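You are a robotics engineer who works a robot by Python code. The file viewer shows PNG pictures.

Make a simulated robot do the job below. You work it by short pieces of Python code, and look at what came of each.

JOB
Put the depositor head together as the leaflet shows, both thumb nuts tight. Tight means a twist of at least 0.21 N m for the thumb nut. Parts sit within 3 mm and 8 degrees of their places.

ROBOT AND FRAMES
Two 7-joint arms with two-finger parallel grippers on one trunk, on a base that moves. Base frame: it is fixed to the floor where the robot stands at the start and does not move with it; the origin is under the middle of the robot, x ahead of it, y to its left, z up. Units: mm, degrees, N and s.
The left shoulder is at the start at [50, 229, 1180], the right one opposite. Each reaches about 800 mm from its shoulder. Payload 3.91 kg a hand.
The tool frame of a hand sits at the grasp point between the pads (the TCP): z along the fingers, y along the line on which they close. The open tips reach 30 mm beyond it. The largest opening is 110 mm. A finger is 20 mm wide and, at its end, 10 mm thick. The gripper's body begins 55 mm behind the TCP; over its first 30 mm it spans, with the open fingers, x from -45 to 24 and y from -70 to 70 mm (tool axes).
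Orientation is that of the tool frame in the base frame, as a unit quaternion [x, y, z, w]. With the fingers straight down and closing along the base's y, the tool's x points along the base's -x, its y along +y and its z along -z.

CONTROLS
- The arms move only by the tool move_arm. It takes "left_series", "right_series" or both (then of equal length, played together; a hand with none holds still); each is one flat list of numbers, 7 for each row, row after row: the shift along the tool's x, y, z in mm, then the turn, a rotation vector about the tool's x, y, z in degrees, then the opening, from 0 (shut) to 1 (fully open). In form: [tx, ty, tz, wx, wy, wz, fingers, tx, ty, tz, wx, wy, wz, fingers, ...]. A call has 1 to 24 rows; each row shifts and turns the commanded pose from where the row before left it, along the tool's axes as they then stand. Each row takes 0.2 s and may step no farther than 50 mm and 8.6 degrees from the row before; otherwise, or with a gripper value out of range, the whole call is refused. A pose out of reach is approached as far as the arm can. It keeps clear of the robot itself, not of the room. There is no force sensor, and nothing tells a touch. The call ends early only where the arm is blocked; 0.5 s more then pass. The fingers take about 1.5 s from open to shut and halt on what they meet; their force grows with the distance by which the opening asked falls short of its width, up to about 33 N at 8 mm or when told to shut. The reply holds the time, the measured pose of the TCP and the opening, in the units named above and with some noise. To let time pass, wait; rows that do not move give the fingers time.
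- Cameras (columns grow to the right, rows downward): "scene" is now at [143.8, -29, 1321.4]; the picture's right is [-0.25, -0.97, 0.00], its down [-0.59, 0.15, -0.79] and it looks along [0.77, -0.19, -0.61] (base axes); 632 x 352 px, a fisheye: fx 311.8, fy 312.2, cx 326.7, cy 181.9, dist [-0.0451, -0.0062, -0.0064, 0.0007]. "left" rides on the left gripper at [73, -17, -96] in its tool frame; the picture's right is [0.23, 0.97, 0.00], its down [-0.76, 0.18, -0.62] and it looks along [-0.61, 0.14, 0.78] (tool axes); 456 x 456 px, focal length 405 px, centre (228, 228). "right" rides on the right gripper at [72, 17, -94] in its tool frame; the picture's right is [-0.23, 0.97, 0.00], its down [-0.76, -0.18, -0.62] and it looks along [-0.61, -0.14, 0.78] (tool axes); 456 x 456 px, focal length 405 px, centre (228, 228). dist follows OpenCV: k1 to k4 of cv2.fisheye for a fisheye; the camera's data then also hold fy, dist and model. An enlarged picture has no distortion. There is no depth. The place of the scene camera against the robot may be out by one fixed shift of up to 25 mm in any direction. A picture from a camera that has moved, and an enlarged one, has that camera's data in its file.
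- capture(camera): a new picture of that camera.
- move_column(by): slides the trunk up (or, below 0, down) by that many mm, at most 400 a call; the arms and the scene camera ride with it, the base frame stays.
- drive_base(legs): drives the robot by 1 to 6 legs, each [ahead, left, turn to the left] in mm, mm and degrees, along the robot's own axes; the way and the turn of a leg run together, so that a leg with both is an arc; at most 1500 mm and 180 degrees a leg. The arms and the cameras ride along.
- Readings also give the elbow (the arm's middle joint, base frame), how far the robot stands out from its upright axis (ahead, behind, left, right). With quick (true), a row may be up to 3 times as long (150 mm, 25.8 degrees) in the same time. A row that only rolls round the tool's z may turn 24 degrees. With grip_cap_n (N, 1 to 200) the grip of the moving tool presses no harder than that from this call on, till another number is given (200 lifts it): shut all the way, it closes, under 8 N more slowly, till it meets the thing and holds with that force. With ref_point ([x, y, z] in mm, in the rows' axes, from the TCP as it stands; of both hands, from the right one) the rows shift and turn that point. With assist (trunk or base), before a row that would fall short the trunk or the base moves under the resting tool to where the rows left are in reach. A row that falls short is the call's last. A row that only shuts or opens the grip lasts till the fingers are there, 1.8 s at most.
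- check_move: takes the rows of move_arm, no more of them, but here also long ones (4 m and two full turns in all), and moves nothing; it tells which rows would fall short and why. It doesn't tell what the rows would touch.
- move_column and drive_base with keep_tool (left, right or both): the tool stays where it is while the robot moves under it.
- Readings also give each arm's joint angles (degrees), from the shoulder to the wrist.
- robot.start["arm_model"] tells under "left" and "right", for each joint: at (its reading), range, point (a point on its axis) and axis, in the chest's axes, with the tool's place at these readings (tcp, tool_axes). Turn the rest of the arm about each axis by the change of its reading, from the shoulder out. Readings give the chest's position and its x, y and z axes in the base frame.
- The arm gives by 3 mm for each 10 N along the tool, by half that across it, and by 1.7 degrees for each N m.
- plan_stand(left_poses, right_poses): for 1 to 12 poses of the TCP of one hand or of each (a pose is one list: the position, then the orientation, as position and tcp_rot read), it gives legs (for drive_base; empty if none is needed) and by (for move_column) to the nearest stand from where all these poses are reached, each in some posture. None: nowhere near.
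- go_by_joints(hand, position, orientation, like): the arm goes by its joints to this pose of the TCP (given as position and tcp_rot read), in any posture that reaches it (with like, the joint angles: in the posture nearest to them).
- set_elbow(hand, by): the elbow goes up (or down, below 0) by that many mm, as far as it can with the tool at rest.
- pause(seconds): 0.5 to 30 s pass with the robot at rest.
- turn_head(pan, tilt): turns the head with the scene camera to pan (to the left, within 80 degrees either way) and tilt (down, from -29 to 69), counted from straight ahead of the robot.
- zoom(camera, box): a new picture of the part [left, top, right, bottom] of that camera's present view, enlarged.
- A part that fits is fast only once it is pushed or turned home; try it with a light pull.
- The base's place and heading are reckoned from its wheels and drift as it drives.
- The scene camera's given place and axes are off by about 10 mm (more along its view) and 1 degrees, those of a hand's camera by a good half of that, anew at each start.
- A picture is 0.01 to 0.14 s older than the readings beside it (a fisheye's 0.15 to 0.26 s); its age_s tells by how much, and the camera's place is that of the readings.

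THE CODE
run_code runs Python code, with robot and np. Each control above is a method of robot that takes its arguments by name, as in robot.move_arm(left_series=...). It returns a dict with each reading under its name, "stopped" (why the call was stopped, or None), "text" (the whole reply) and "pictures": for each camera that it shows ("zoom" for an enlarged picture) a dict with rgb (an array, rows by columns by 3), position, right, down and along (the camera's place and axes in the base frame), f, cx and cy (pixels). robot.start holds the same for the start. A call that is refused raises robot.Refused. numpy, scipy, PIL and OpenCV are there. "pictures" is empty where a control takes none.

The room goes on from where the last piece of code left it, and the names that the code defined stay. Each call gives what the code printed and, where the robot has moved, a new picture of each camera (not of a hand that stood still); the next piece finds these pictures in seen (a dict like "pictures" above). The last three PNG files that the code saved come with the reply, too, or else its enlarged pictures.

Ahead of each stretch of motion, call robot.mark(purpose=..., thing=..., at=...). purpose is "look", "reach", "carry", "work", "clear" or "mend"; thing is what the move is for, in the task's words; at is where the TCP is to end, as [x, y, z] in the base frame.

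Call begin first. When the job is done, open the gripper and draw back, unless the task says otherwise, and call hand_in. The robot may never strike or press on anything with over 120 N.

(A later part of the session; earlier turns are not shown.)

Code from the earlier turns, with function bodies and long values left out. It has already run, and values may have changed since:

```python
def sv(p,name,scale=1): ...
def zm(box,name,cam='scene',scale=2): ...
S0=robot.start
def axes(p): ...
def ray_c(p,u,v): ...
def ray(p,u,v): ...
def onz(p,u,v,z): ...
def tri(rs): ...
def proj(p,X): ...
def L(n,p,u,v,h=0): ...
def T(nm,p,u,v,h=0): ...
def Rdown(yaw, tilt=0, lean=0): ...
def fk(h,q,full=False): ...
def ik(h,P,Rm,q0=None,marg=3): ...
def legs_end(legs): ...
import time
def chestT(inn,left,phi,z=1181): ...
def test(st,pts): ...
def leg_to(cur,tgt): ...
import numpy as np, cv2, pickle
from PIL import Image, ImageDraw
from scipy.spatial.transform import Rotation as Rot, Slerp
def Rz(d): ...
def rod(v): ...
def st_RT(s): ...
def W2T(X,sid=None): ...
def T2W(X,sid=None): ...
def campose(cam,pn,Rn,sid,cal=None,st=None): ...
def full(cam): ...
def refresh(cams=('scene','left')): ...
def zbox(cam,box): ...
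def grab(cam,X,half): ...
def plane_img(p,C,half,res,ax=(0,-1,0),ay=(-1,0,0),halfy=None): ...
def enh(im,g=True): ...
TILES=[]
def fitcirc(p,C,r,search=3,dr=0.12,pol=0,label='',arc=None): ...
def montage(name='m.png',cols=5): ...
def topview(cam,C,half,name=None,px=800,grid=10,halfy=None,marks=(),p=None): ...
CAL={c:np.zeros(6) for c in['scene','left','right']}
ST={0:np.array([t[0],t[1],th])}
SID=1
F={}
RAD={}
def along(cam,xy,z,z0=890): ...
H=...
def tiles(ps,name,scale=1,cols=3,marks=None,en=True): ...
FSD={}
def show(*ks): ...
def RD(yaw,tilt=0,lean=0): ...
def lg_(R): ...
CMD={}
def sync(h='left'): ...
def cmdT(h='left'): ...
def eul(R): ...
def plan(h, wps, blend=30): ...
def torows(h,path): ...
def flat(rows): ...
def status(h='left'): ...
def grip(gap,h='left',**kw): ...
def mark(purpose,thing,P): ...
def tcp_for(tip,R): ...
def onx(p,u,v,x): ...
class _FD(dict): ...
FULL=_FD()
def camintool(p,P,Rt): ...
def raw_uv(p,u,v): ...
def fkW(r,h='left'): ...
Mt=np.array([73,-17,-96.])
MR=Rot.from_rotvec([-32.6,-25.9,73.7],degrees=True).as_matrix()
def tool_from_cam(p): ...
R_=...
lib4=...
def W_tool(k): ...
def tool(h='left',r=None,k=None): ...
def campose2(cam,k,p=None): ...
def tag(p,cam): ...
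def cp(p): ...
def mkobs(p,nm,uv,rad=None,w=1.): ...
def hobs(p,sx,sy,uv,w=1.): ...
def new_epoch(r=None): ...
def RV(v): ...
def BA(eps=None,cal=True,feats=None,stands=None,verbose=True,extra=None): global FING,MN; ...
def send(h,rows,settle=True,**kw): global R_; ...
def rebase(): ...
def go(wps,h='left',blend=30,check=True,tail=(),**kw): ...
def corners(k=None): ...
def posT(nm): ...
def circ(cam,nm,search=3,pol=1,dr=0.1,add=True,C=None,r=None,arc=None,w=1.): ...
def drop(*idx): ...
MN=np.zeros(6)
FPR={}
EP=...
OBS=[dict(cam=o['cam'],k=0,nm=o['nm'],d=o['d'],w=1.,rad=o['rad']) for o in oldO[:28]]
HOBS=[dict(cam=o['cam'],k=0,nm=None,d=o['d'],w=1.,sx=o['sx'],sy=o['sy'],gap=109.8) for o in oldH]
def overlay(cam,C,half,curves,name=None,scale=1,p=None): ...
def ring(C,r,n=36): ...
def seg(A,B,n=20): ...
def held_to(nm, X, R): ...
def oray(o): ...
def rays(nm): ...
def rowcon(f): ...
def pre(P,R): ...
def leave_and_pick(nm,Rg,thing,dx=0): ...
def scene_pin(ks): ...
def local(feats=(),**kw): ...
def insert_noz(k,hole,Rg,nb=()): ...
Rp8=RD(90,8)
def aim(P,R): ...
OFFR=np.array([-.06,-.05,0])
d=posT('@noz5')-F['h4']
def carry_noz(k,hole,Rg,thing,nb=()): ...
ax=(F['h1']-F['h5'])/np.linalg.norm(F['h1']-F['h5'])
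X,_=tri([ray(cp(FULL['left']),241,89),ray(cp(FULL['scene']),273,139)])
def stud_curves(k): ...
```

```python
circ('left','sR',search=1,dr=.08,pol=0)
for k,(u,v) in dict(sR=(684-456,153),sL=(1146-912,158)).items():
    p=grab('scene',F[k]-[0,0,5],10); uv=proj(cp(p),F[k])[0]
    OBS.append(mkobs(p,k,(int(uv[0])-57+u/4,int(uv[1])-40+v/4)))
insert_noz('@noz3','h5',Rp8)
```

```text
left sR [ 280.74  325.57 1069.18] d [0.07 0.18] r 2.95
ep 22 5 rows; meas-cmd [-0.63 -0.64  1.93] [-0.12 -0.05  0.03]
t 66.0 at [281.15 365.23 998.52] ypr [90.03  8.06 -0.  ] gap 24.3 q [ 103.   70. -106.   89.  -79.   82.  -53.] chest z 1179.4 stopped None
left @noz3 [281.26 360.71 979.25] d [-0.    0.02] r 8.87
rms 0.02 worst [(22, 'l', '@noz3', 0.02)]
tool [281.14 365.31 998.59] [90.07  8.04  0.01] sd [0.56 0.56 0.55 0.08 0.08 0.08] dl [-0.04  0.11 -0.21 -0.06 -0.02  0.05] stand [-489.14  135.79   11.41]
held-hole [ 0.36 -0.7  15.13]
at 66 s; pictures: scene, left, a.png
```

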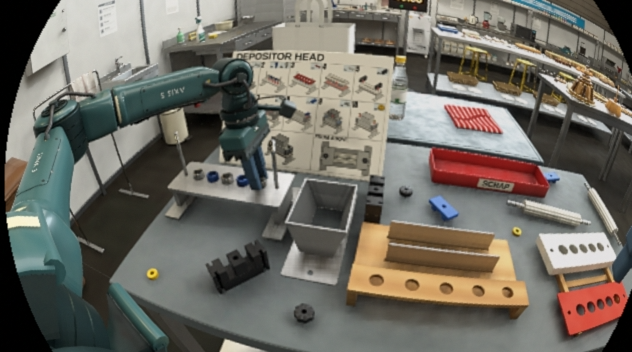

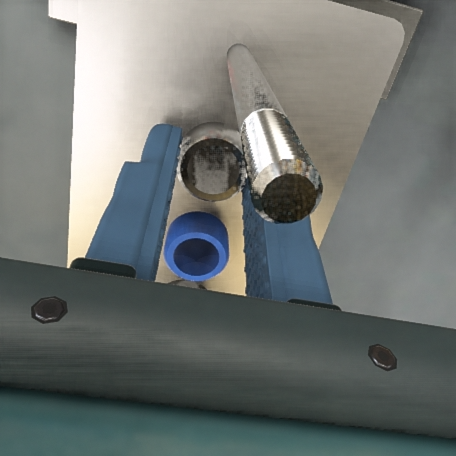

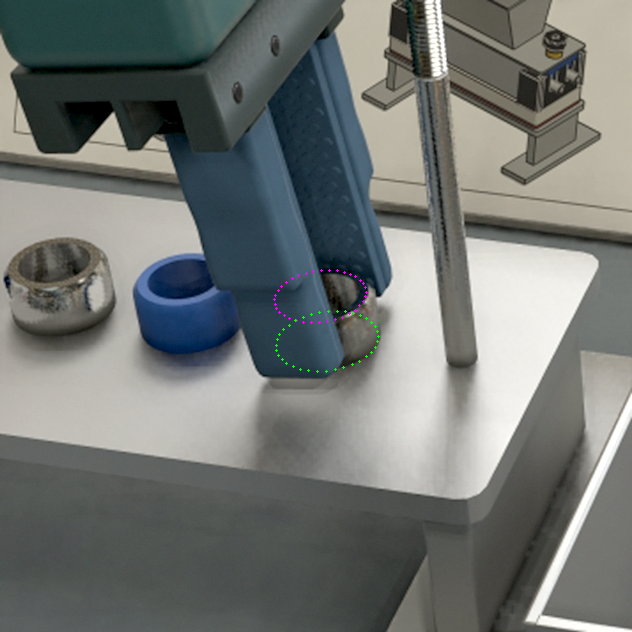

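```python
circ('left','sR',search=1,dr=.08,pol=0)
F['r1']=F['h1']+[0,0,14]
for i in(1,2,3,4,5): F['rk%d'%i]=F['noz%d'%i]-[0,0,14]; RAD['rk%d'%i]=11.5; circ('scene','rk%d'%i,dr=.12,search=2,pol=0)
scene_pin(['hopA','nut1','blk1','sp1','blk2'])
def rowcon2(f):
    out=rowcon(f)
    if 'h1' in f and 'h5' in f: out.append((np.linalg.norm(f['h1']-f['h5'])-144)/.1)
    if all(k in f for k in('sL','sR','h1','h5')):
        out+=list(((f['sL']-f['sR'])-1.5*(f['h1']-f['h5']))/.15); out+=list(((f['sL']+f['sR'])/2-f['h3'])[:2]/.2)
    for i in range(1,6):
        if 'rk%d'%i in f and 'noz1' in f: out.append((f['noz1'][2]-14-f['rk%d'%i][2])/.2)
    return out
t=time.time(); BA(extra=rowcon2); print(time.time()-t); show('h1','h3','h5','sL','sR','hopA','nut1','blk1','blk2','sp1','rk1','rk5','noz5')
pr_=cp(FULL['right']); print(onz(pr_,85,22,0),onz(pr_,85,22,200),onz(pr_,45,35,0))
montage('m.png'); sv(FULL['right'],'b.png')
topview('scene',[290,-380,920],260,'a.png',px=900,grid=50,halfy=300);
```

```text
left sR [ 280.01  325.69 1069.18] d [-0.66  0.3 ] r 2.98
scene rk1 [116.58 119.32 946.16] d [-0.03  0.  ] r 11.44
scene rk2 [115.31  64.55 946.16] d [-0.03 -0.01] r 11.43
scene rk3 [114.08   9.8  946.16] d [-0.01  0.04] r 11.43
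scene rk4 [112.71 -45.03 946.16] d [-0.12 -0.08] r 11.43
scene rk5 [111.43 -99.78 946.16] d [-0.08 -0.08] r 11.41
rms 0.10 worst [(5, 's', None, 0.55), (0, 's', None, 0.44), (0, 'l', None, 0.44), (0, 's', None, 0.32)]
left [ 0.24 -0.33  0.22 -1.28  6.44 -4.73] [0.08 0.09 0.08 0.34 0.26 0.56] 
scene [-0.16  0.6   0.02  4.59  4.59 -4.47] [0.11 0.09 0.08 0.78 0.92 0.88] 
fing [ 9.62  0.64 30.02] mn [-0.33 -0.57  0.14  0.15  0.03  0.05]
tool [281.43 365.14 998.51] [90.05  8.    0.01] sd [0.3  0.36 0.51 0.09 0.09 0.09] dl [ 0.21 -0.11 -0.29 -0.01 -0.03  0.03] stand [-489.14  135.79   11.41]
0.9362859725952148
h1 [281.69 505.18 964.31] [0.26 0.31 0.58]
h3 [281.17 433.2  964.31] [0.22 0.3  0.58]
h5 [280.65 361.24 964.32] [0.24 0.3  0.58]
sL [ 281.99  541.12 1069.9 ] [0.34 0.36 0.67]
sR [ 280.43  325.24 1069.94] [0.3  0.33 0.65]
hopA [142.77 228.08 903.1 ] [0.46 0.38 0.85]
nut1 [ 58.44 217.1  917.31] [0.37 0.42 0.78]
blk1 [109.58 342.06 948.5 ] [0.59 0.62 0.93]
blk2 [338.65 137.76 947.5 ] [1.57 0.48 1.5 ]
sp1 [ 54.53 506.16 908.79] [0.64 1.26 1.19]
rk1 [116.37 119.08 946.03] [0.51 0.42 0.73]
rk5 [ 111.08 -100.3   946.03] [0.74 0.92 0.73]
noz5 [ 111.1  -100.33  960.03] [0.62 0.85 0.7 ]
[-136.3  -585.41    0.  ] [-135.56 -509.46  200.  ] [-176.58 -711.07    0.  ]
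at 66 s; pictures: m.png, b.png, a.png
```

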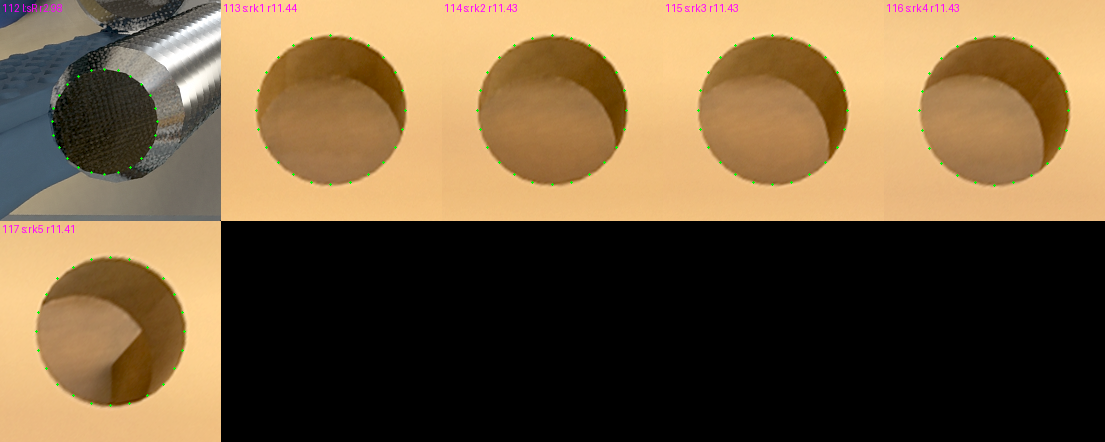

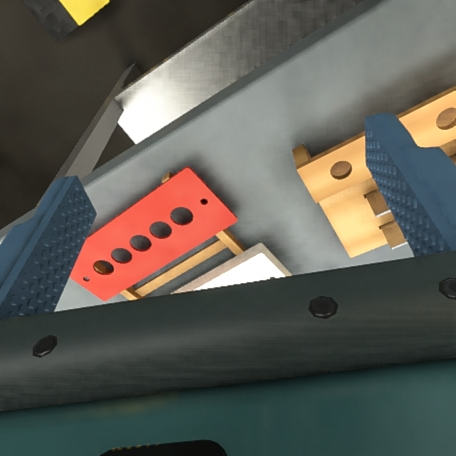

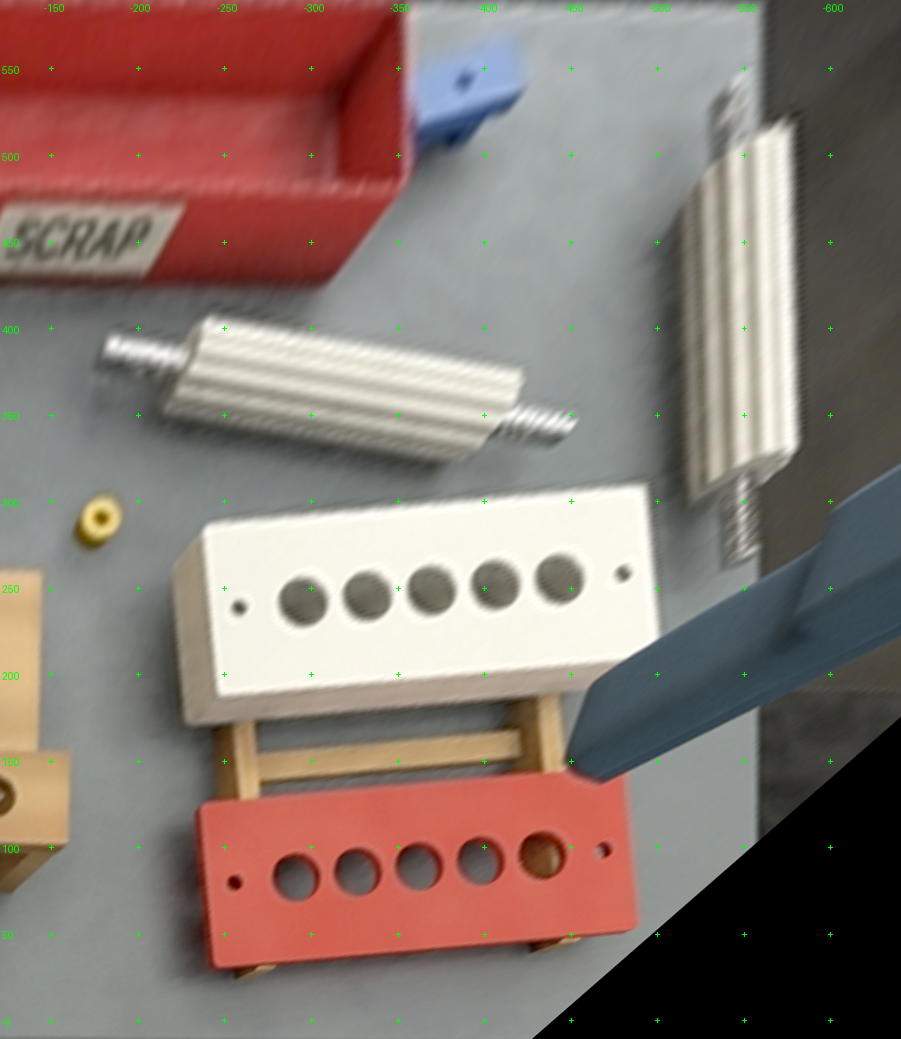

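```python
Pc,Rc=cmdT()
mark('clear','third steel nozzle',Pc+[0,0,120])
send('left',[[0]*6+[42/110]],settle=False)
Rg=RD(95,0)
go([(Pc+[0,2,55],None,44,30),([262,355,1130],None,60),([150,150,1140],Rg,110)],blend=35)
scene_pin(['hopA','nut1','blk1','rk1','rk5','sp1'])
for i in range(1,6): F['r%d'%i]=F['h%d'%i]+[0,0,14]; RAD['r%d'%i]=8.9; circ('scene','r%d'%i,dr=.05,search=1.5,pol=0)
overlay('scene',F['h3']+[0,0,10],100,[ring(F['h%d'%i]+[0,0,14],11.3) for i in range(1,6)],'a.png'); montage()
robot.mark(purpose='look',thing='floor beside the bench',at=list(R_['left_position']))
r=robot.turn_head(pan=-55,tilt=42)
```

```text
ep 24 10 rows; meas-cmd [-0.21 -1.58 -1.1 ] [-0.23 -0.12 -0.08]
t 69.6 at [ 149.79  148.42 1138.9 ] ypr [94.92  0.24  0.1 ] gap 110.1 q [119.  43. -99. 105. -67.  95.  -3.] chest z 1180.5 stopped None
scene r1 [281.42 505.96 978.31] d [-0.27  0.78] r 8.89
scene r2 [281.02 468.76 978.31] d [-0.41 -0.43] r 8.81
scene r3 [280.58 433.21 978.31] d [-0.59  0.01] r 8.88
scene r4 [280.73 398.02 978.31] d [-0.18  0.8 ] r 8.81
scene r5 [281.47 361.08 978.32] d [ 0.82 -0.16] r 8.80
at 72 s; pictures: scene, left, a.png, m.png
```

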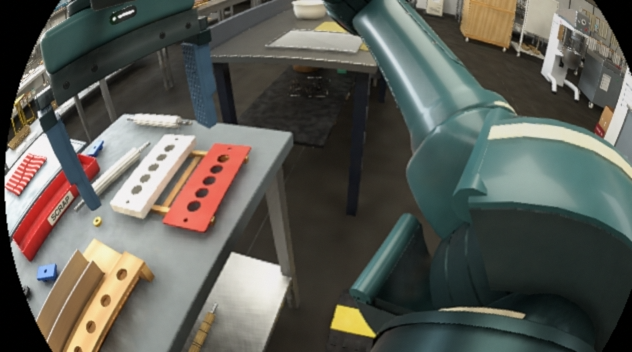

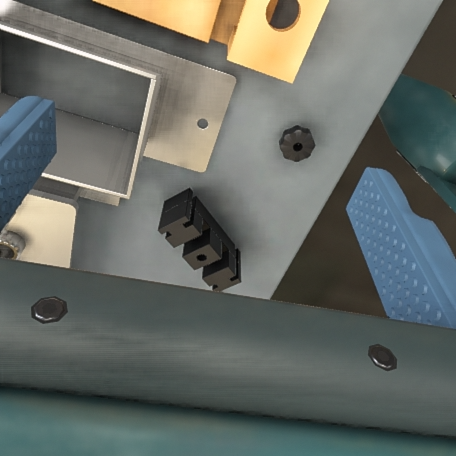

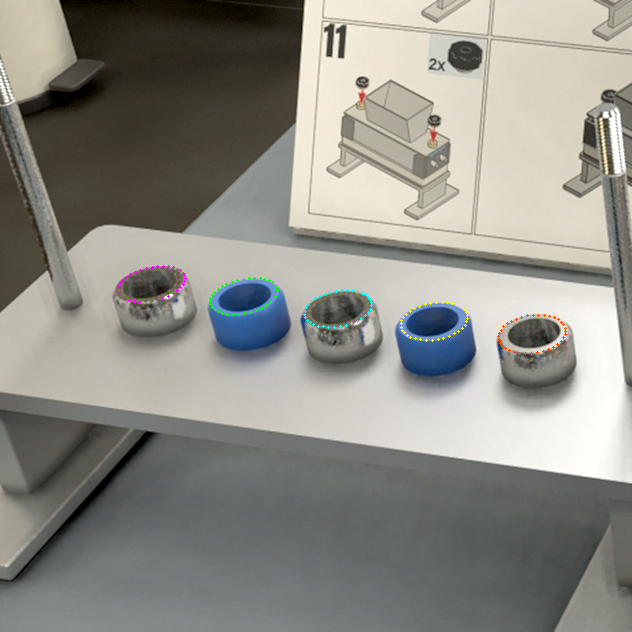

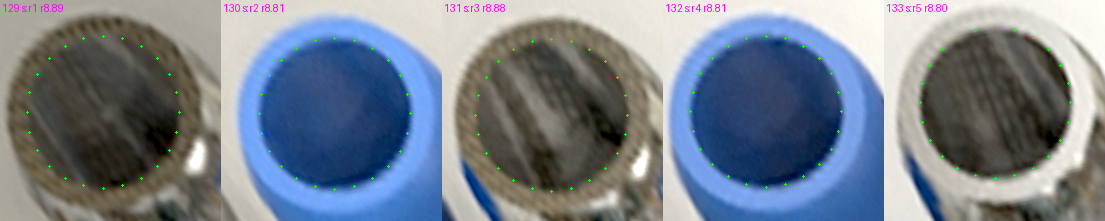

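```python
pS=robot.capture(camera='scene')['pictures']['scene']
def rawT(p):
    R,t=st_RT(ST[SID]); q=dict(p); q['position']=R@np.array(p['position'])+t
    q['right'],q['down'],q['along']=(R@axes(p)).T; return q
z1=robot.zoom(camera='scene',box=[300,230,430,352])['pictures']['zoom']; z2=robot.zoom(camera='right',box=[0,0,130,130])['pictures']['zoom']
tiles([z1,z2],'a.png')
print(rawT(pS)['position'],rawT(z2)['position'])
print(tri([ray(rawT(pS),350,320),ray(rawT(FULL['right']),85,10)]))
```

```text
[-247.1    12.64 1314.  ] [-130.86  -89.18 1305.4 ]
(array([-180.37, -836.93, -737.42]), [8.0, 8.0])
at 72 s; pictures: a.png
```

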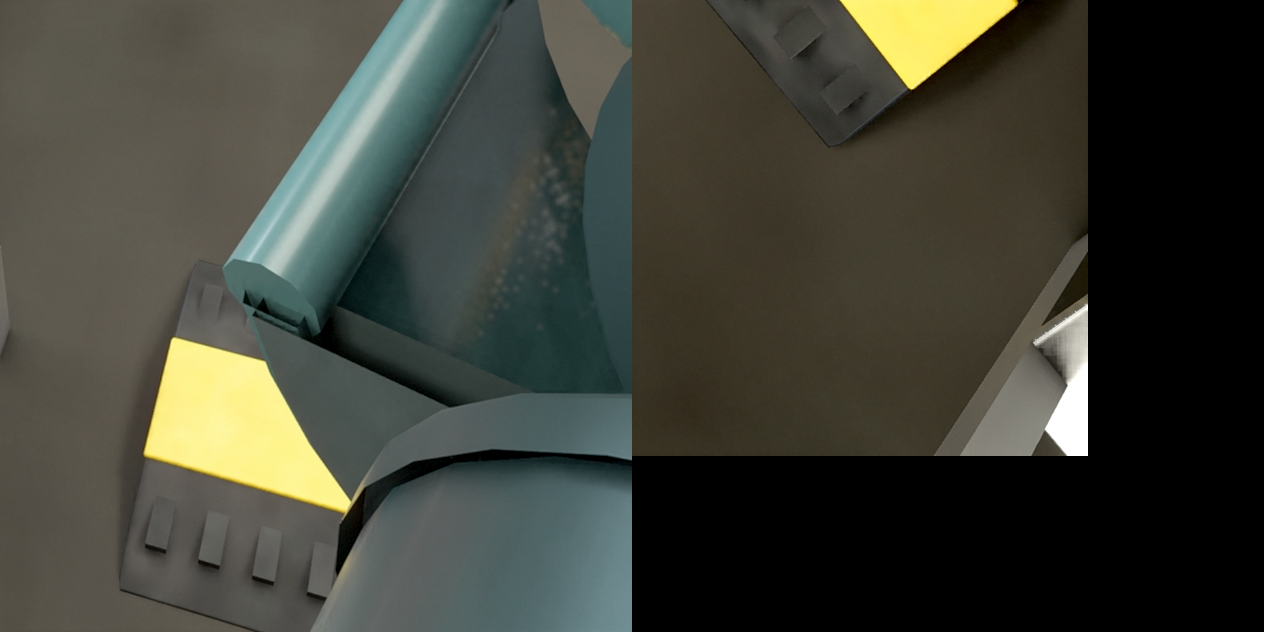

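```python
for uv in [(120,590),(200,262),(255,631),(145,458),(173,338)]: print(uv,onz(rawT(z1),*uv,0).round())
for uv in [(200,146),(76,0),(280,88),(385,3)]: print(uv,onz(rawT(z2),*uv,0).round())
print('robot',W2T([R_['robot x, y, heading'][0],R_['robot x, y, heading'][1],0]),R_['robot x, y, heading'][2]+ST[SID][2])
res=set()
def legs_endT(legs):
    x=W2T([R_['robot x, y, heading'][0],R_['robot x, y, heading'][1],0])[:2];th=R_['robot x, y, heading'][2]+ST[SID][2]
    for a,l,t in legs:
        x=x+(Rz(th+t/2)@[a,l,0])[:2];th+=t
    return x,th
RsT=st_RT(ST[SID])[0]
for nm,P,yaw in [('gasket',[88,-362,960],95),('white',[235,-355,960],95),('rol1',[372,-318,950],80),('rol2',[410,-548,950],0),('rol2',[410,-548,950],180),('cap2',[548,-392,950],20),('cap2',[548,-392,950],110)]:
    r=robot.plan_stand(left_poses=[list(T2W(P))+list(Rot.from_matrix(RsT.T@RD(yaw)).as_quat())])
    print(nm,None if r['legs'] is None else legs_endT(r['legs']),r['by'])
    r=robot.plan_stand(right_poses=[list(T2W(P))+list(Rot.from_matrix(RsT.T@RD(yaw)).as_quat())])
    print('   right',None if r['legs'] is None else legs_endT(r['legs']),r['by'])
```

```text
(120, 590) [-144. -356.    0.]
(200, 262) [-145. -686.    0.]
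(255, 631) [-269. -356.    0.]
(145, 458) [-137. -473.    0.]
(173, 338) [-136. -596.    0.]
(200, 146) [-144. -696.    0.]
(76, 0) [-276. -695.    0.]
(280, 88) [-139. -605.    0.]
(385, 3) [-137. -487.    0.]
robot [-304.03  128.46    0.  ] -20.09082902970068
gasket (array([-381.32,  -82.85]), np.float64(-50.09082902970068)) 0.0
   right (array([-329.8 ,   58.03]), np.float64(-20.09082902970068)) 0.0
white (array([-355.56,  -12.41]), np.float64(-80.09082902970067)) 0.0
   right (array([-304.03,  128.46]), np.float64(39.90917097029932)) 0.0
rol1 (array([-381.32,  -82.85]), np.float64(-80.09082902970067)) 0.0
   right (array([-329.8 ,   58.03]), np.float64(39.90917097029932)) 0.0
rol2 None None
   right None None
rol2 None None
   right None None
cap2 None None
   right None None
cap2 None None
   right None None
at 72 s; pictures: scene
```

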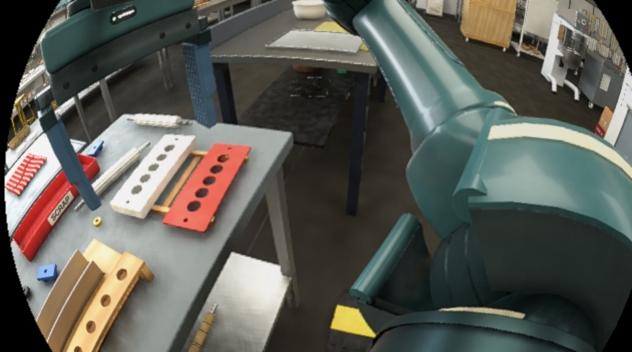

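```python
def testR(st,pts,h='right'):
    c,Rc=chestT(*st); q0=[85,35,-80,75,-95,92,-50]
    for nm,P,R in pts:
        best=None
        for q0 in ([85,35,-80,75,-95,92,-50],[85,100,-80,75,-95,92,-100],[60,110,-40,60,-110,92,-120],[85,60,-80,75,-95,92,100]):
            q,err=ik(h,Rc.T@(np.array(P)-c),Rc.T@R,q0=q0)
            if best is None or err<best[1]-.5: best=(q,err)
        print('  ',nm,best[0].round(),round(best[1],1))
pts=[('gasket',[88,-362,946],RD(-85)),('white',[235,-355,955],RD(-85)),('rol1',[372,-318,945],RD(-100)),('asm hi',[281,433,1110],RD(-90)),('asm lo',[281,433,992],RD(-90)),('studL',[282,541,1110],RD(0)),('studL',[282,541,1030],RD(0)),('blk1',[110,342,965],RD(-42)),('blk2',[339,138,965],RD(0))]
for st in [(-302,130,42),(-302,160,50),(-302,200,55)]:
    print(st); testR(st,pts)
```

```text
(-302, 130, 42)
   gasket [  46.  144. -107.  103.  -54.   44. -115.] 0.0
   white [  76.  125.  -95.   80.  -79.   75. -100.] 0.0
   rol1 [ 78.  97. -93.  46. -78.  80. -90.] 0.0
   asm hi [  98.    7.  -76.   28. -100.  104.  -27.] 0.0
   asm lo [ 87.  12. -80.  38. -99.  93. -23.] 0.0
   studL [ 100.   -8.  -81.    7.  -97.   90. -122.] 53.5
   studL [  93.   -9.  -82.    7.  -98.   85. -122.] 46.6
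   blk1 [ 81.  34. -83. 102. -97.  93. -29.] 0.0
   blk2 [  82.   66.  -84.   86.  -93.   89. -118.] 0.0
(-302, 160, 50)
   gasket [  43.  144. -123.   92.  -30.   41. -140.] 0.0
   white [  65.  132. -105.   69.  -60.   66. -116.] 0.0
   rol1 [  74.  103. -104.   33.  -63.   78. -104.] 0.0
   asm hi [ 96.  33. -77.  60. -94. 107. -13.] 0.0
   asm lo [ 84.  36. -79.  65. -98.  95. -12.] 0.0
   studL [ 101.    1.  -82.    7.  -97.   99. -124.] 13.0
   studL [  93.    1.  -85.    8.  -95.   93. -124.] 5.6
   blk1 [ 81.  52. -84. 116. -96.  91. -24.] 0.0
   blk2 [  79.   85.  -83.   95.  -91.   86. -120.] 0.0
(-302, 200, 55)
   gasket [  51.  143. -135.   76.  -22.   48. -151.] 0.0
   white [  70.  132. -114.   52.  -53.   70. -129.] 0.0
   rol1 [ 107.  102. -119.    7.  -79.   83. -119.] 12.2
   asm hi [102.  51. -87.  77. -85. 104.  -8.] 0.0
   asm lo [ 83.  53. -80.  81. -95.  94.  -7.] 0.0
   studL [  96.   27.  -75.   45.  -99.  106. -107.] 0.0
   studL [  92.   30.  -85.   51.  -93.   96. -105.] 0.0
   blk1 [ 80.  67. -84. 128. -95.  90. -23.] 0.0
   blk2 [  82.  100.  -88.   99.  -90.   84. -126.] 0.0
at 72 s; pictures: none, as the robot has not moved
```

```python
SESS={'left':dict(EP=EP,OBS=OBS,HOBS=HOBS,CAL=dict(CAL),MN=MN.copy(),Mt=Mt.copy(),MR=MR.copy())}
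FK=dict((k,v.copy()) for k,v in F.items())
lib5=lib4
for a,b in [("def tool(h='left',r=None,k=None):\n    if h!='left' or r is not None:","def tool(h=None,r=None,k=None):\n    h=h or H\n    if h!=H or r is not None:"),
 ("if cam=='left':","if cam==H:"),("CAL['left']","CAL[H]"),("r['left_position']","r[H+'_position']"),("r['left_tcp_rot']","r[H+'_tcp_rot']"),("r['left_finger_gap']","r[H+'_finger_gap']"),
 ("CMD['left']","CMD[H]"),("FULL['left']","FULL[H]"),("o['cam']!='right'","o['cam'] in(H,'scene')"),("o['cam']=='left'","o['cam']==H"),
 ("def go(wps,h='left',blend=30,check=True,tail=(),**kw):\n","def go(wps,h=None,blend=30,check=True,tail=(),**kw):\n    h=h or H\n"),
 ("c=CAL['scene']; o=","c=CS[E['hid']]; o="),("E=dict(sid=SID,","E=dict(sid=SID,hid=HID,"),
 ("cs=CAL['scene'].copy()","cs=np.array([CS[k] for k in hids])"),
 ("    A=lambda key:","    hids=sorted({EP[k]['hid'] for k in eps}); eh=np.array([hids.index(EP[k]['hid']) for k in eps])\n    A=lambda key:"),
 ("so=spn+sRn@Y['cs'][3:]+Y['ds'][:,:3]; sR=RV(Y['ds'][:,3:])@sRn@RV(Y['cs'][:3])","so=spn+np.einsum('nij,nj->ni',sRn,Y['cs'][eh,3:])+Y['ds'][:,:3]; sR=RV(Y['ds'][:,3:])@sRn@RV(Y['cs'][eh,:3])"),
 ("Y['cs']/[1,1,1,20,20,20],(fg-[10,.3,30])/.5","((Y['cs']-CS0)/[.2,.2,.2,6,6,6]).ravel(),(fg-[9.62,.6,30.05])/.15"),
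 ("CAL[H],CAL['scene'],FING,MN=Y['cl'],Y['cs'],Y['fg'],Y['mn']","CAL[H],FING,MN=Y['cl'],Y['fg'],Y['mn']\n    for i,k in enumerate(hids): CS[k]=Y['cs'][i].copy()"),
 ("'\\nscene',CAL['scene'],sd['cs']","'\\nscene',Y['cs'][-1],sd['cs'][-1]"),
 ("((Y['f']-X0['f'])/fsd)","((Y['f']-fpc)/fsd)"),
 ("    def un(x):","    fpc=np.array([FPC.get(k,F[k]) for k in names])\n    def un(x):"),
 ]:
    assert a in lib5,a
    lib5=lib5.replace(a,b)
open('lib5.py','w').write(lib5); exec(lib5)
def cmdT(h=None):
    h=h or H; R,t=st_RT(ST[SID]); return R@CMD[h][0]+t,R@CMD[h][1]
CS0=CAL['scene'].copy(); CS={1:CS0.copy(),2:CS0.copy()}; HID=2
H='right'; EP=[];OBS=[];HOBS=[];MN=np.zeros(6); FPC={}
for k in ['hopA','nut1','blk1','sp1','blk2','rk1','rk2','rk3','rk4','rk5','h1','h2','h3','h4','h5','sL','sR']: FPC[k]=F[k].copy(); FPR[k]=np.minimum(FSD[k],1)*.6
R_=robot.pause(seconds=0.5); sync('right')
Mt=np.array([72.,17,-94]); 
MR=np.mean([Rot.from_quat(r['right_tcp_rot']).as_matrix().T@axes(p) for r,p in[(S0,S0['pictures']['right']),(R_,full('right'))]],0); U,_,Vt=np.linalg.svd(MR); MR=U@Vt; print(MR.T)
CAL['right']=np.zeros(6); new_epoch(); print(EP[0]['dl']); status('right')
co=corners(); fz=[grab('right',(co[(1,s)]+co[(-1,s)])/2,16) for s in(-1,1)]+[grab('scene',(co[(1,s)]+co[(-1,s)])/2,14) for s in(-1,1)]
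tiles(fz[:2],'a.png',1.4,marks=[list(co.values())]*2);tiles(fz[2:],'b.png',marks=[list(co.values())]*2)
```

```text
[[-0.23  0.97  0.  ]
 [-0.76 -0.18 -0.62]
 [-0.61 -0.14  0.78]]
[-0.09  0.11  0.04 -0.01 -0.04 -0.01]
t 72.1 at [ -68.67 -129.88 1211.44] ypr [-19.93  -0.04  -0.01] gap 110.0 q [109.  44. -65. 118. -57. 115. -95.] chest z 1180.5 stopped None
at 72 s; pictures: scene, a.png, b.png
```

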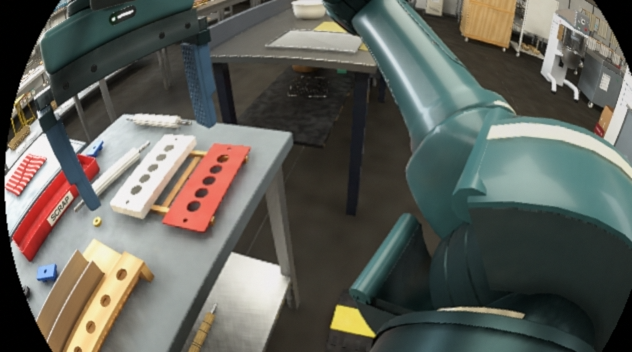

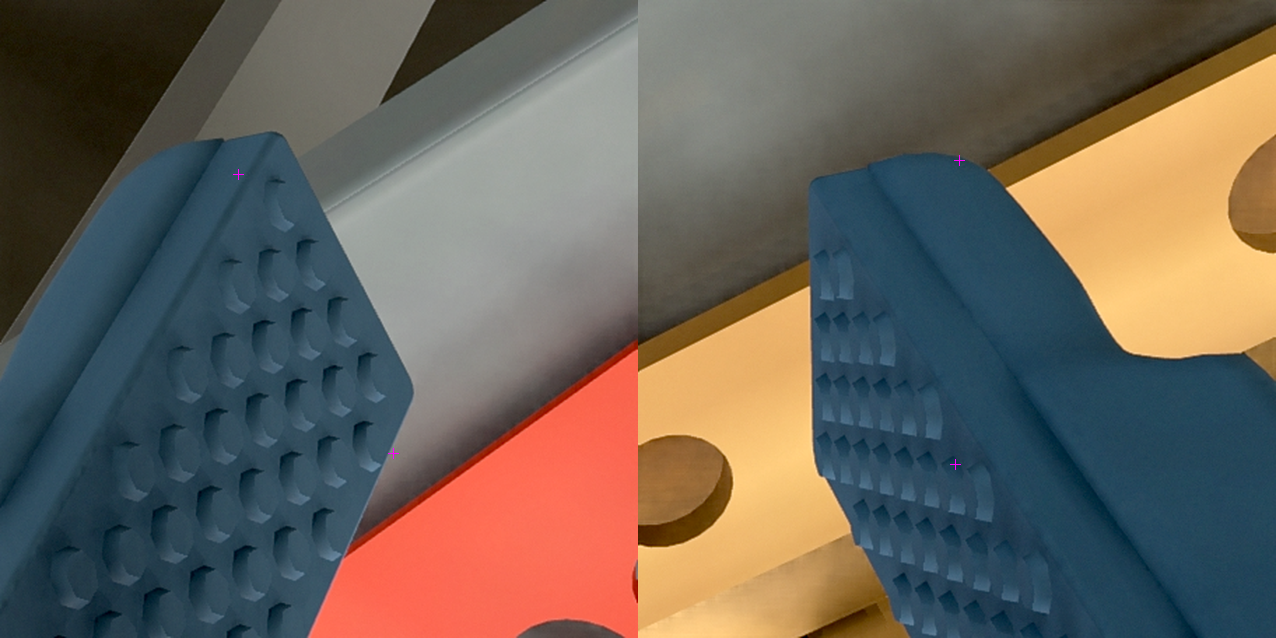

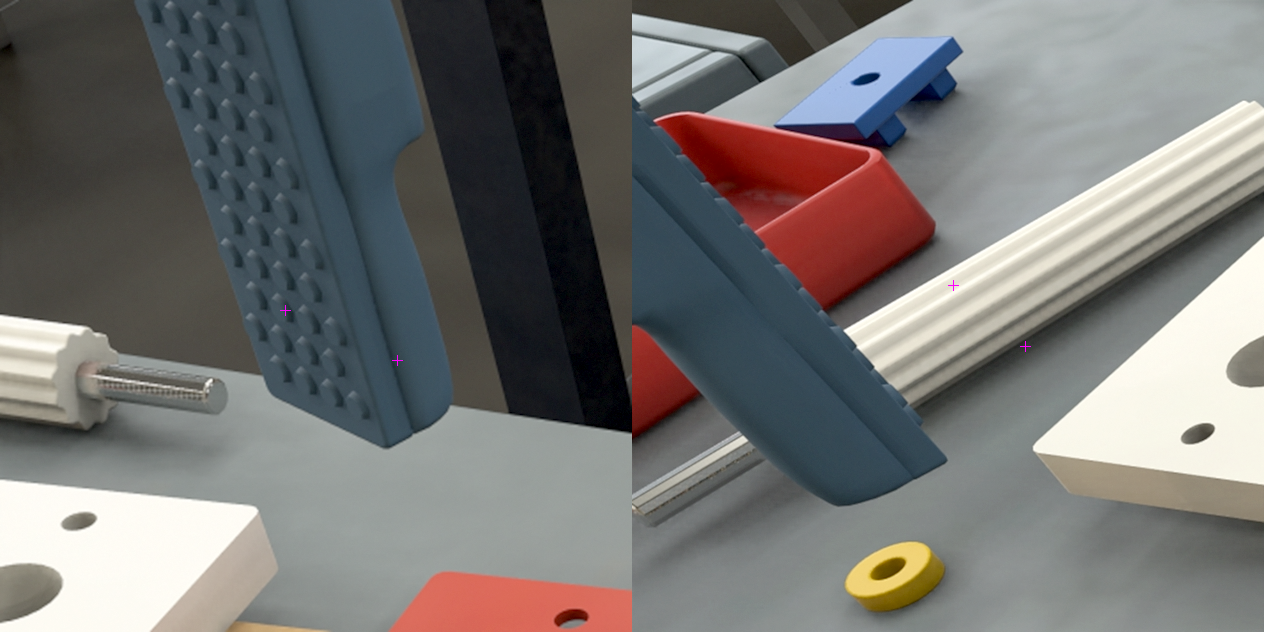

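```python
hobs(fz[0],1,-1,(279/1.4,130/1.4));hobs(fz[0],-1,-1,(416/1.4,392/1.4));hobs(fz[1],1,1,(171/1.4,180/1.4));hobs(fz[1],-1,1,(179/1.4,470/1.4),w=.5)
hobs(fz[2],-1,-1,(268,392));hobs(fz[2],1,-1,(387,449));hobs(fz[3],1,1,(315,461))
def circ_px(cam,nm,uv,z,r,**kw):
    C=onz(cp(FULL[cam]),*uv,z); RAD[nm]=r
    X=circ(cam,nm,C=C,**kw)
    if nm not in F: F[nm]=X
for k in ['gA','g1','g2','g3','g4','g5','gB','wA','wB']: F.pop(k,None)
for nm,uv,r in [('gA',(204,201),4.7),('g1',(182,216),13.5),('g3',(140,243),13.5),('gB',(86,279),4.7)]: circ_px('right',nm,uv,918.5,r,pol=0)
circ_px('right','rk5',(341,170),946,11.43,pol=0)
for nm,uv,z,r in [('gA',(186,219),918.5,4.7),('g1',(194,206),918.5,13.5),('g3',(210,180),918.5,13.5),('gB',(229,150),918.5,4.7),('rk5',(122,274),946,11.43),('rk3',(91,327),946,11.43),('wA',(127,205),932.6,4.7),('wB',(178,139),932.6,4.7)]: circ_px('scene',nm,uv,z,r,pol=0,search=5)
montage(cols=7)
```

```text
right gA [  78.75 -259.62  918.5 ] d [ 0.44 -0.6 ] r 4.57
right g1 [  81.55 -294.25  918.5 ] d [-0.16 -0.7 ] r 13.91
right g3 [  87.17 -363.53  918.5 ] d [ 0.49 -0.01] r 13.91
right gB [  95.63 -467.43  918.5 ] d [-0.08 -0.06] r 4.56
right rk5 [ 108.41 -108.03  946.  ] d [-0.04 -0.05] r 11.12
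scene gA [  71.88 -240.42  918.5 ] d [-0.8   3.52] r 4.66
scene g1 [  74.97 -276.14  918.5 ] d [0.34 0.97] r 14.32
scene g3 [  81.26 -347.65  918.5 ] d [0.88 2.58] r 14.29
scene gB [  90.61 -454.73  918.5 ] d [ 0.99 -3.71] r 4.63
scene rk5 [102.4  -83.53 946.  ] d [0.2  1.55] r 11.46
scene rk3 [105.15  26.52 946.  ] d [0.68 0.86] r 11.47
scene wA [ 218.54 -228.8   932.6 ] d [ 4.77 -6.28] r 4.67
scene wB [ 237.47 -444.38  932.6 ] d [4.12 1.79] r 4.62
at 72 s; pictures: m.png
```

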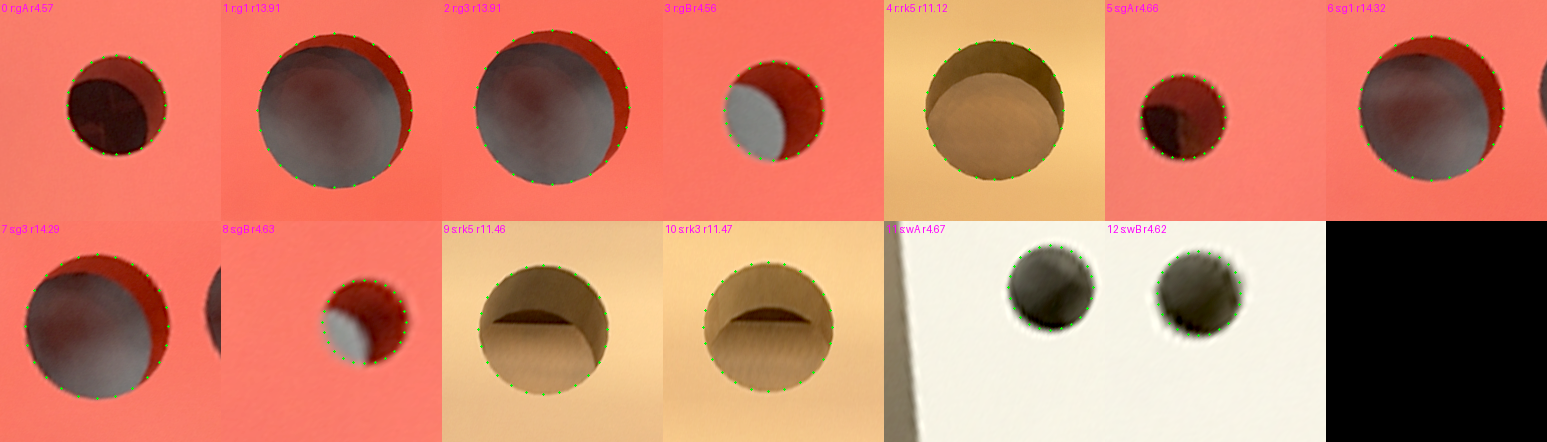

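```python
def platecon(f,pre_):
    pos={'A':108,'1':72,'2':36,'3':0,'4':-36,'5':-72,'B':-108}
    ks=[k for k in pos if pre_+k in f]; out=[]
    if len(ks)<2: return out
    a,b=ks[0],ks[-1]; A,B=f[pre_+a],f[pre_+b]; L=pos[a]-pos[b]
    out+=[(np.linalg.norm(A-B)-L)/.08]
    if pre_[0]!='@': out+=[(A[2]-B[2])/.15]
    for k in ks[1:-1]: out+=list((f[pre_+k]-(A+(B-A)*(pos[a]-pos[k])/L))/.04)
    return out
def con(f): return platecon(f,'g')+platecon(f,'w')+platecon(f,'@g')+platecon(f,'@w')
lib5=lib5.replace("[.2,.2,.2,6,6,6]","[.2,.2,.2,15,15,15]"); exec(lib5)
BA(extra=con); show('gA','g3','gB','wA','wB')
Rgk=RD(-85)
mark('reach','red gasket',F['g3']+[0,0,25])
go([([10,-270,1105],RD(-55),110)])
```

```text
rms 0.19 worst [(0, 'r', None, 0.84), (0, 's', None, 0.12), (0, 'r', None, 0.1), (0, 'r', None, 0.09)]
left [  0.25   0.19  -0.65   4.99   4.22 -13.93] [0.16 0.16 0.12 0.5  0.53 0.63] 
scene [-0.09  0.49 -0.02  0.49 -7.19 10.8 ] [0.13 0.14 0.13 1.25 1.23 1.18] 
fing [ 9.68  0.6  30.05] mn [ 0.05 -0.04  0.03 -0.07  0.    0.01]
tool [ -68.69 -129.61 1211.52] [-19.94  -0.01  -0.03] sd [0.54 0.5  0.54 0.1  0.11 0.1 ] dl [-0.06  0.37  0.12  0.02 -0.02 -0.03] stand [-489.14  135.79   11.41]
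gA [  82.33 -257.86  917.43] [0.76 0.47 1.03]
g3 [  92.22 -365.4   917.42] [0.89 0.49 1.02]
gB [ 102.11 -472.95  917.41] [1.09 0.51 1.02]
wA [ 226.79 -244.66  933.62] [1.62 0.94 1.58]
wB [ 246.66 -459.74  933.62] [1.44 1.   1.56]
ep 1 6 rows; meas-cmd [-1.82 -2.48 -0.67] [ 0.18 -0.1  -0.12]
t 74.3 at [   8.18 -272.48 1104.33] ypr [-55.12   0.09  -0.19] gap 110.0 q [108.  58. -92. 106. -77. 100. -96.] chest z 1179.5 stopped None
at 74 s; pictures: scene, right
```

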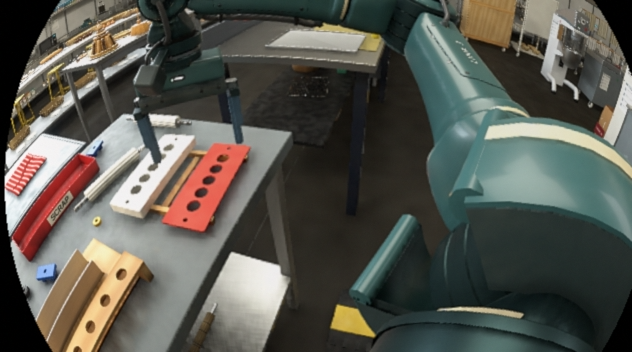

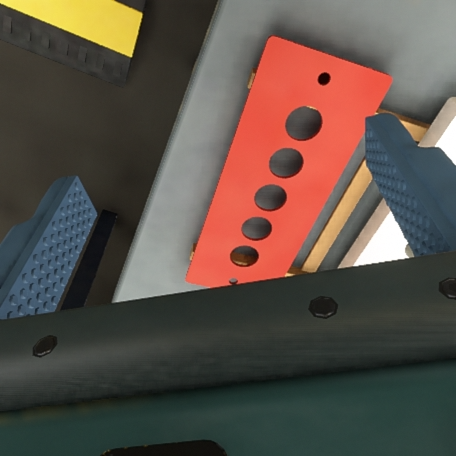

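```python
RAD.update(gA=4.7,gB=4.7,g1=14.4,g2=14.4,g3=14.4,g4=14.4,g5=14.4,wA=4.7,wB=4.7,rk1=11.45,rk2=11.45,rk3=11.45,rk4=11.45,rk5=11.45)
for i in(2,4,5): F['g%d'%i]=F['gA']+(F['gB']-F['gA'])*i/6
for k in['gA','g1','g3','g5']: circ(H,k,pol=0,dr=.06,search=4)
scene_pin(['rk5','rk3','gA','g3','gB','wA'])
co=corners(); fz=[grab('scene',(co[(1,s)]+co[(-1,s)])/2,14) for s in(-1,1)]
montage()
BA(extra=con); show('gA','g3','gB')
co=corners(); tiles(fz,'b.png',marks=[list(co.values())]*2)
def rect(C,ax,L,W,z=0,n=30):
    ax=np.array(ax,float); ax=ax/np.linalg.norm(ax); ay=np.cross([0,0,1],ax); C=np.array(C,float)+[0,0,z]
    c=[C+sx*L/2*ax+sy*W/2*ay for sx,sy in[(1,1),(1,-1),(-1,-1),(-1,1),(1,1)]]
    return np.concatenate([seg(a,b,n) for a,b in zip(c[:-1],c[1:])])
overlay(H,F['g1'],80,[rect(F['g3'],F['gA']-F['gB'],250,96),rect(F['g3'],F['gA']-F['gB'],250,96,-3)],'a.png',scale=2);
```

```text
right gA [  80.81 -259.47  917.43] d [-1.52 -1.62] r 4.76
right g1 [  84.05 -295.26  917.42] d [-1.57 -1.55] r 14.37
right g3 [  90.46 -366.82  917.42] d [-1.76 -1.41] r 14.37
right g5 [  96.9  -438.44  917.41] d [-1.92 -1.34] r 14.37
rms 0.18 worst [(0, 'r', None, 0.94), (0, 's', None, 0.22), (0, 'r', None, 0.15), (0, 's', None, 0.12)]
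left [  0.3    0.23  -0.6    5.14   4.14 -14.48] [0.14 0.14 0.1  0.46 0.48 0.55] 
scene [-0.13  0.54  0.03  0.86 -7.41 10.09] [0.11 0.13 0.11 1.12 1.05 0.92] 
fing [ 9.68  0.69 30.04] mn [-0.14 -0.25  0.12 -0.09  0.03 -0.06]
tool [   8.64 -271.75 1104.45] [-55.1    0.13  -0.26] sd [0.46 0.43 0.5  0.09 0.09 0.09] dl [ 0.43  0.05  0.05  0.03 -0.06  0.08] stand [-489.14  135.79   11.41]
gA [  81.83 -258.26  917.13] [0.54 0.37 0.72]
g3 [  91.43 -365.83  917.12] [0.66 0.39 0.72]
gB [ 101.03 -473.4   917.1 ] [0.83 0.41 0.73]
at 74 s; pictures: m.png, b.png, a.png
```

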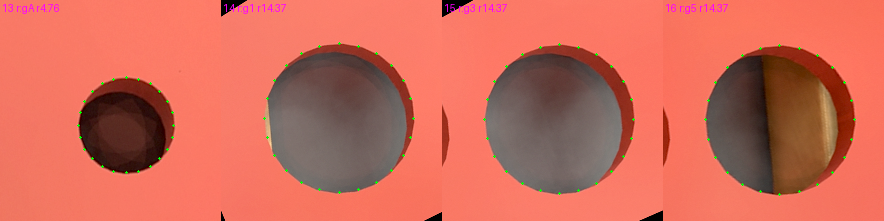

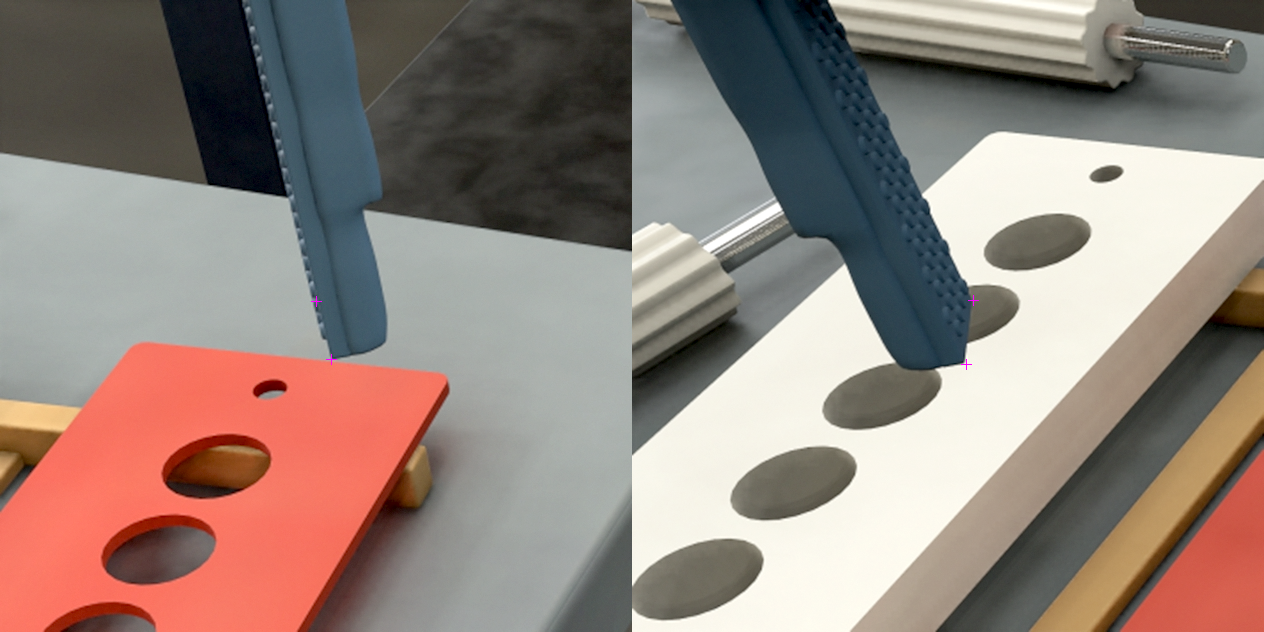

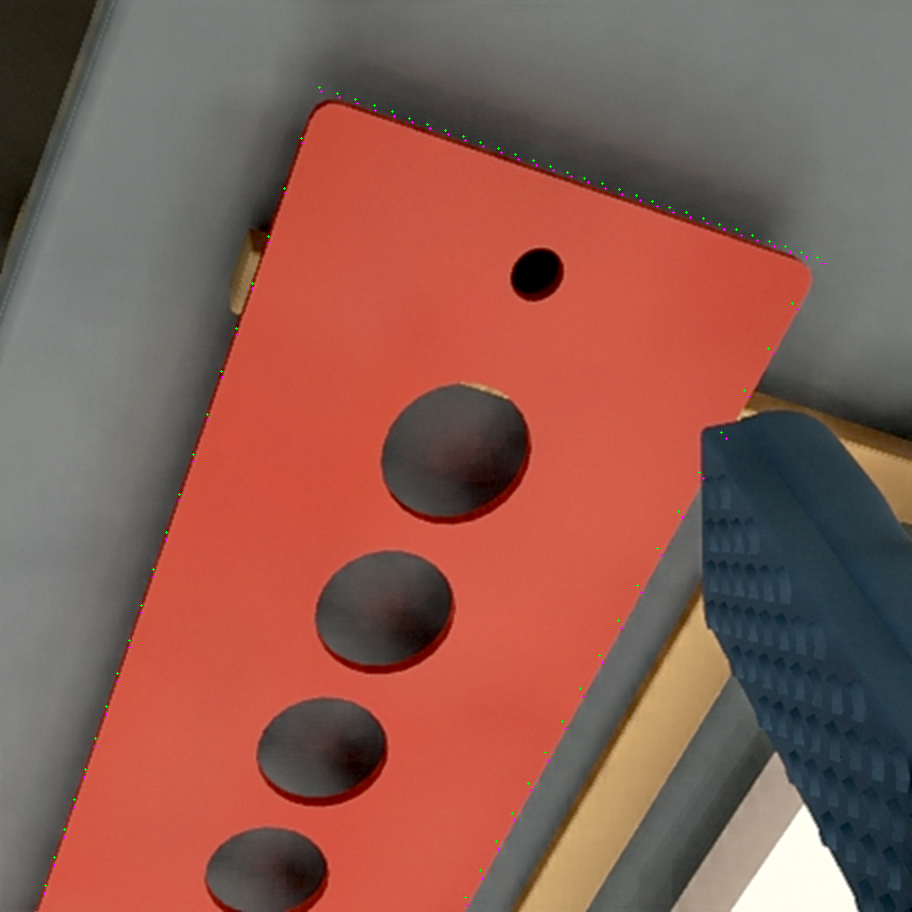

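```python
hobs(fz[0],1,-1,(331,359));hobs(fz[1],1,1,(965-632,363))
del HOBS[3]
def yaw_of(v): return np.degrees(np.arctan2(v[1],v[0]))
yg=yaw_of(F['gB']-F['gA']); print(yg); Rgk=RD(yg)
OFFR=np.array([.1,-.05,-.08])
P,R=aim(tcp_for(F['g3']+[0,0,25],Rgk),Rgk)
go([(P+[-8,8,30],R,110),(P,R,110,25)])
for k in['g2','g3','g4','g5']: circ(H,k,pol=0,dr=.04,search=3)
scene_pin(['rk5','rk3','gA','g1','wA'])
montage()
BA(extra=con); show('gA','g3','gB')
topview('scene',[150,-340,914],70,'a.png',px=700,grid=10,halfy=40)
```

```text
-84.89850621812228
ep 2 6 rows; meas-cmd [-1.15 -0.4  -0.48] [-0.21  0.01 -0.19]
t 76.5 at [  91.65 -364.49  972.18] ypr [-85.01  -0.31   0.09] gap 110.0 q [ 93.  49. -99.  77. -87.  84. -87.] chest z 1182.0 stopped None
right g2 [  87.76 -331.19  917.42] d [-1.16 -1.63] r 14.36
right g3 [  90.9  -367.11  917.12] d [-0.53 -1.28] r 14.39
right g4 [  94.11 -402.79  917.41] d [-1.41 -1.54] r 14.38
right g5 [  97.26 -438.95  917.1 ] d [-0.57 -1.41] r 14.41
rms 0.07 worst [(0, 's', None, 0.23), (0, 'r', None, 0.21), (0, 's', None, 0.15), (1, 's', None, 0.13)]
left [  0.33   0.18  -0.58   5.14   4.3  -14.7 ] [0.12 0.12 0.09 0.41 0.42 0.49] 
scene [-0.12  0.59  0.06  0.74 -7.38  9.78] [0.09 0.11 0.1  0.98 0.94 0.76] 
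fing [ 9.65  0.74 30.04] mn [-0.14 -0.43  0.09 -0.12  0.04 -0.09]
tool [  91.8  -363.62  971.97] [-85.02  -0.25   0.06] sd [0.44 0.33 0.43 0.09 0.09 0.08] dl [-0.33  1.14 -0.03 -0.   -0.01  0.06] stand [-489.14  135.79   11.41]
gA [  81.64 -258.49  917.09] [0.38 0.33 0.57]
g3 [  91.1  -366.08  917.1 ] [0.44 0.34 0.57]
gB [ 100.57 -473.66  917.1 ] [0.57 0.36 0.58]
at 76 s; pictures: scene, right, m.png, a.png
```

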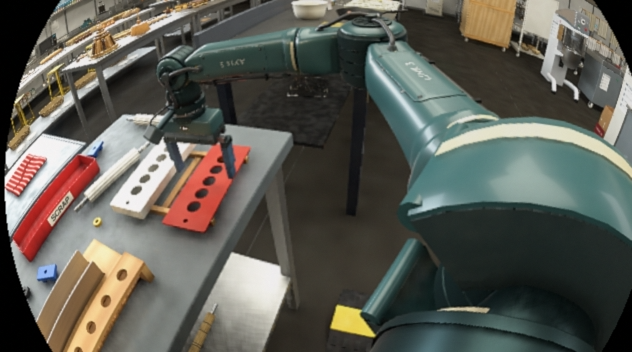

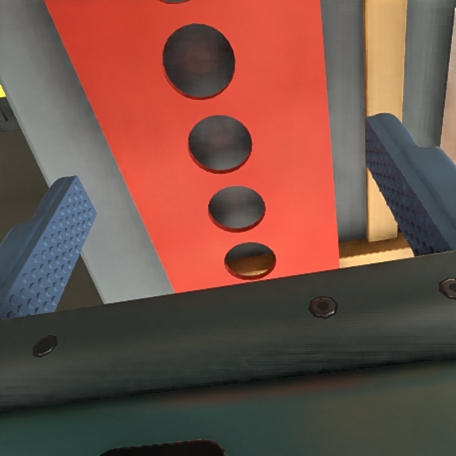

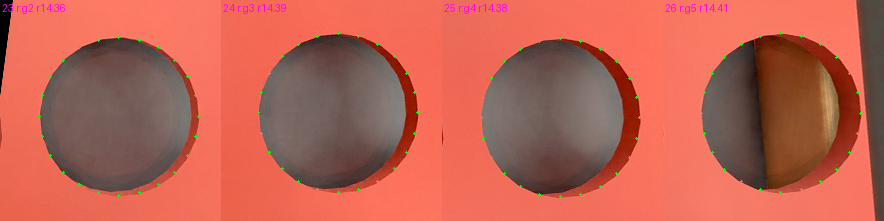

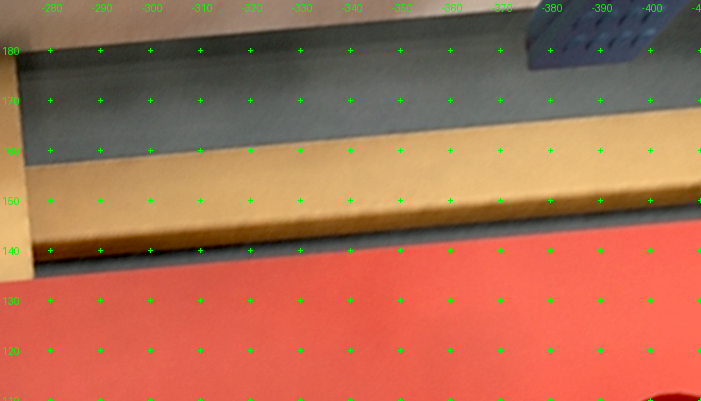

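```python
OFFR=np.array([-.03,-.03,-.1])
yg=yaw_of(F['gB']-F['gA']); Rgk=RD(yg)
P,R=aim(tcp_for(F['g3']+[0,0,-6.2],Rgk),Rgk)
go([(P,R,110,14)],tail=[0])
Pt,Rt=tool()
for k in 'A12345B':
    F['@g'+k]=Rt.T@(F['g'+k]-Pt); RAD['@g'+k]=RAD['g'+k]; FPR['@g'+k]=[2,2,.5]
for k in['@g2','@g3','@g4','@g5']: circ(H,k,pol=0,dr=.04,search=3)
scene_pin(['rk5','rk3','wA'])
for k in['@gA','@g1']: circ('scene',k,pol=0,dr=.05,search=3)
montage(cols=6)
co=corners(); fz=[grab('scene',(co[(1,s)]+co[(-1,s)])/2,14) for s in(-1,1)]; tiles(fz,'b.png',marks=[list(co.values())]*2)
```

```text
ep 3 5 rows; meas-cmd [-1.41 -0.72 -0.59] [ 0.16  0.05 -0.04]
t 79.1 at [  90.68 -367.26  941.01] ypr [-84.91   0.2    0.06] gap 95.2 q [ 90.  49. -99.  76. -88.  81. -88.] chest z 1182.0 stopped None
right @g2 [  87.37 -330.63  917.09] d [-0.59 -0.41] r 14.41
right @g3 [  90.59 -366.52  917.1 ] d [-0.51 -0.44] r 14.42
right @g4 [  93.83 -402.47  917.09] d [-0.43 -0.53] r 14.42
right @g5 [  96.75 -437.68  917.09] d [-0.66  0.12] r 13.81
scene @gA [  81.29 -258.28  917.09] d [-0.35  0.2 ] r 4.67
scene @g1 [  84.46 -294.13  917.09] d [-0.34  0.22] r 14.37
at 79 s; pictures: scene, right, m.png, b.png
```

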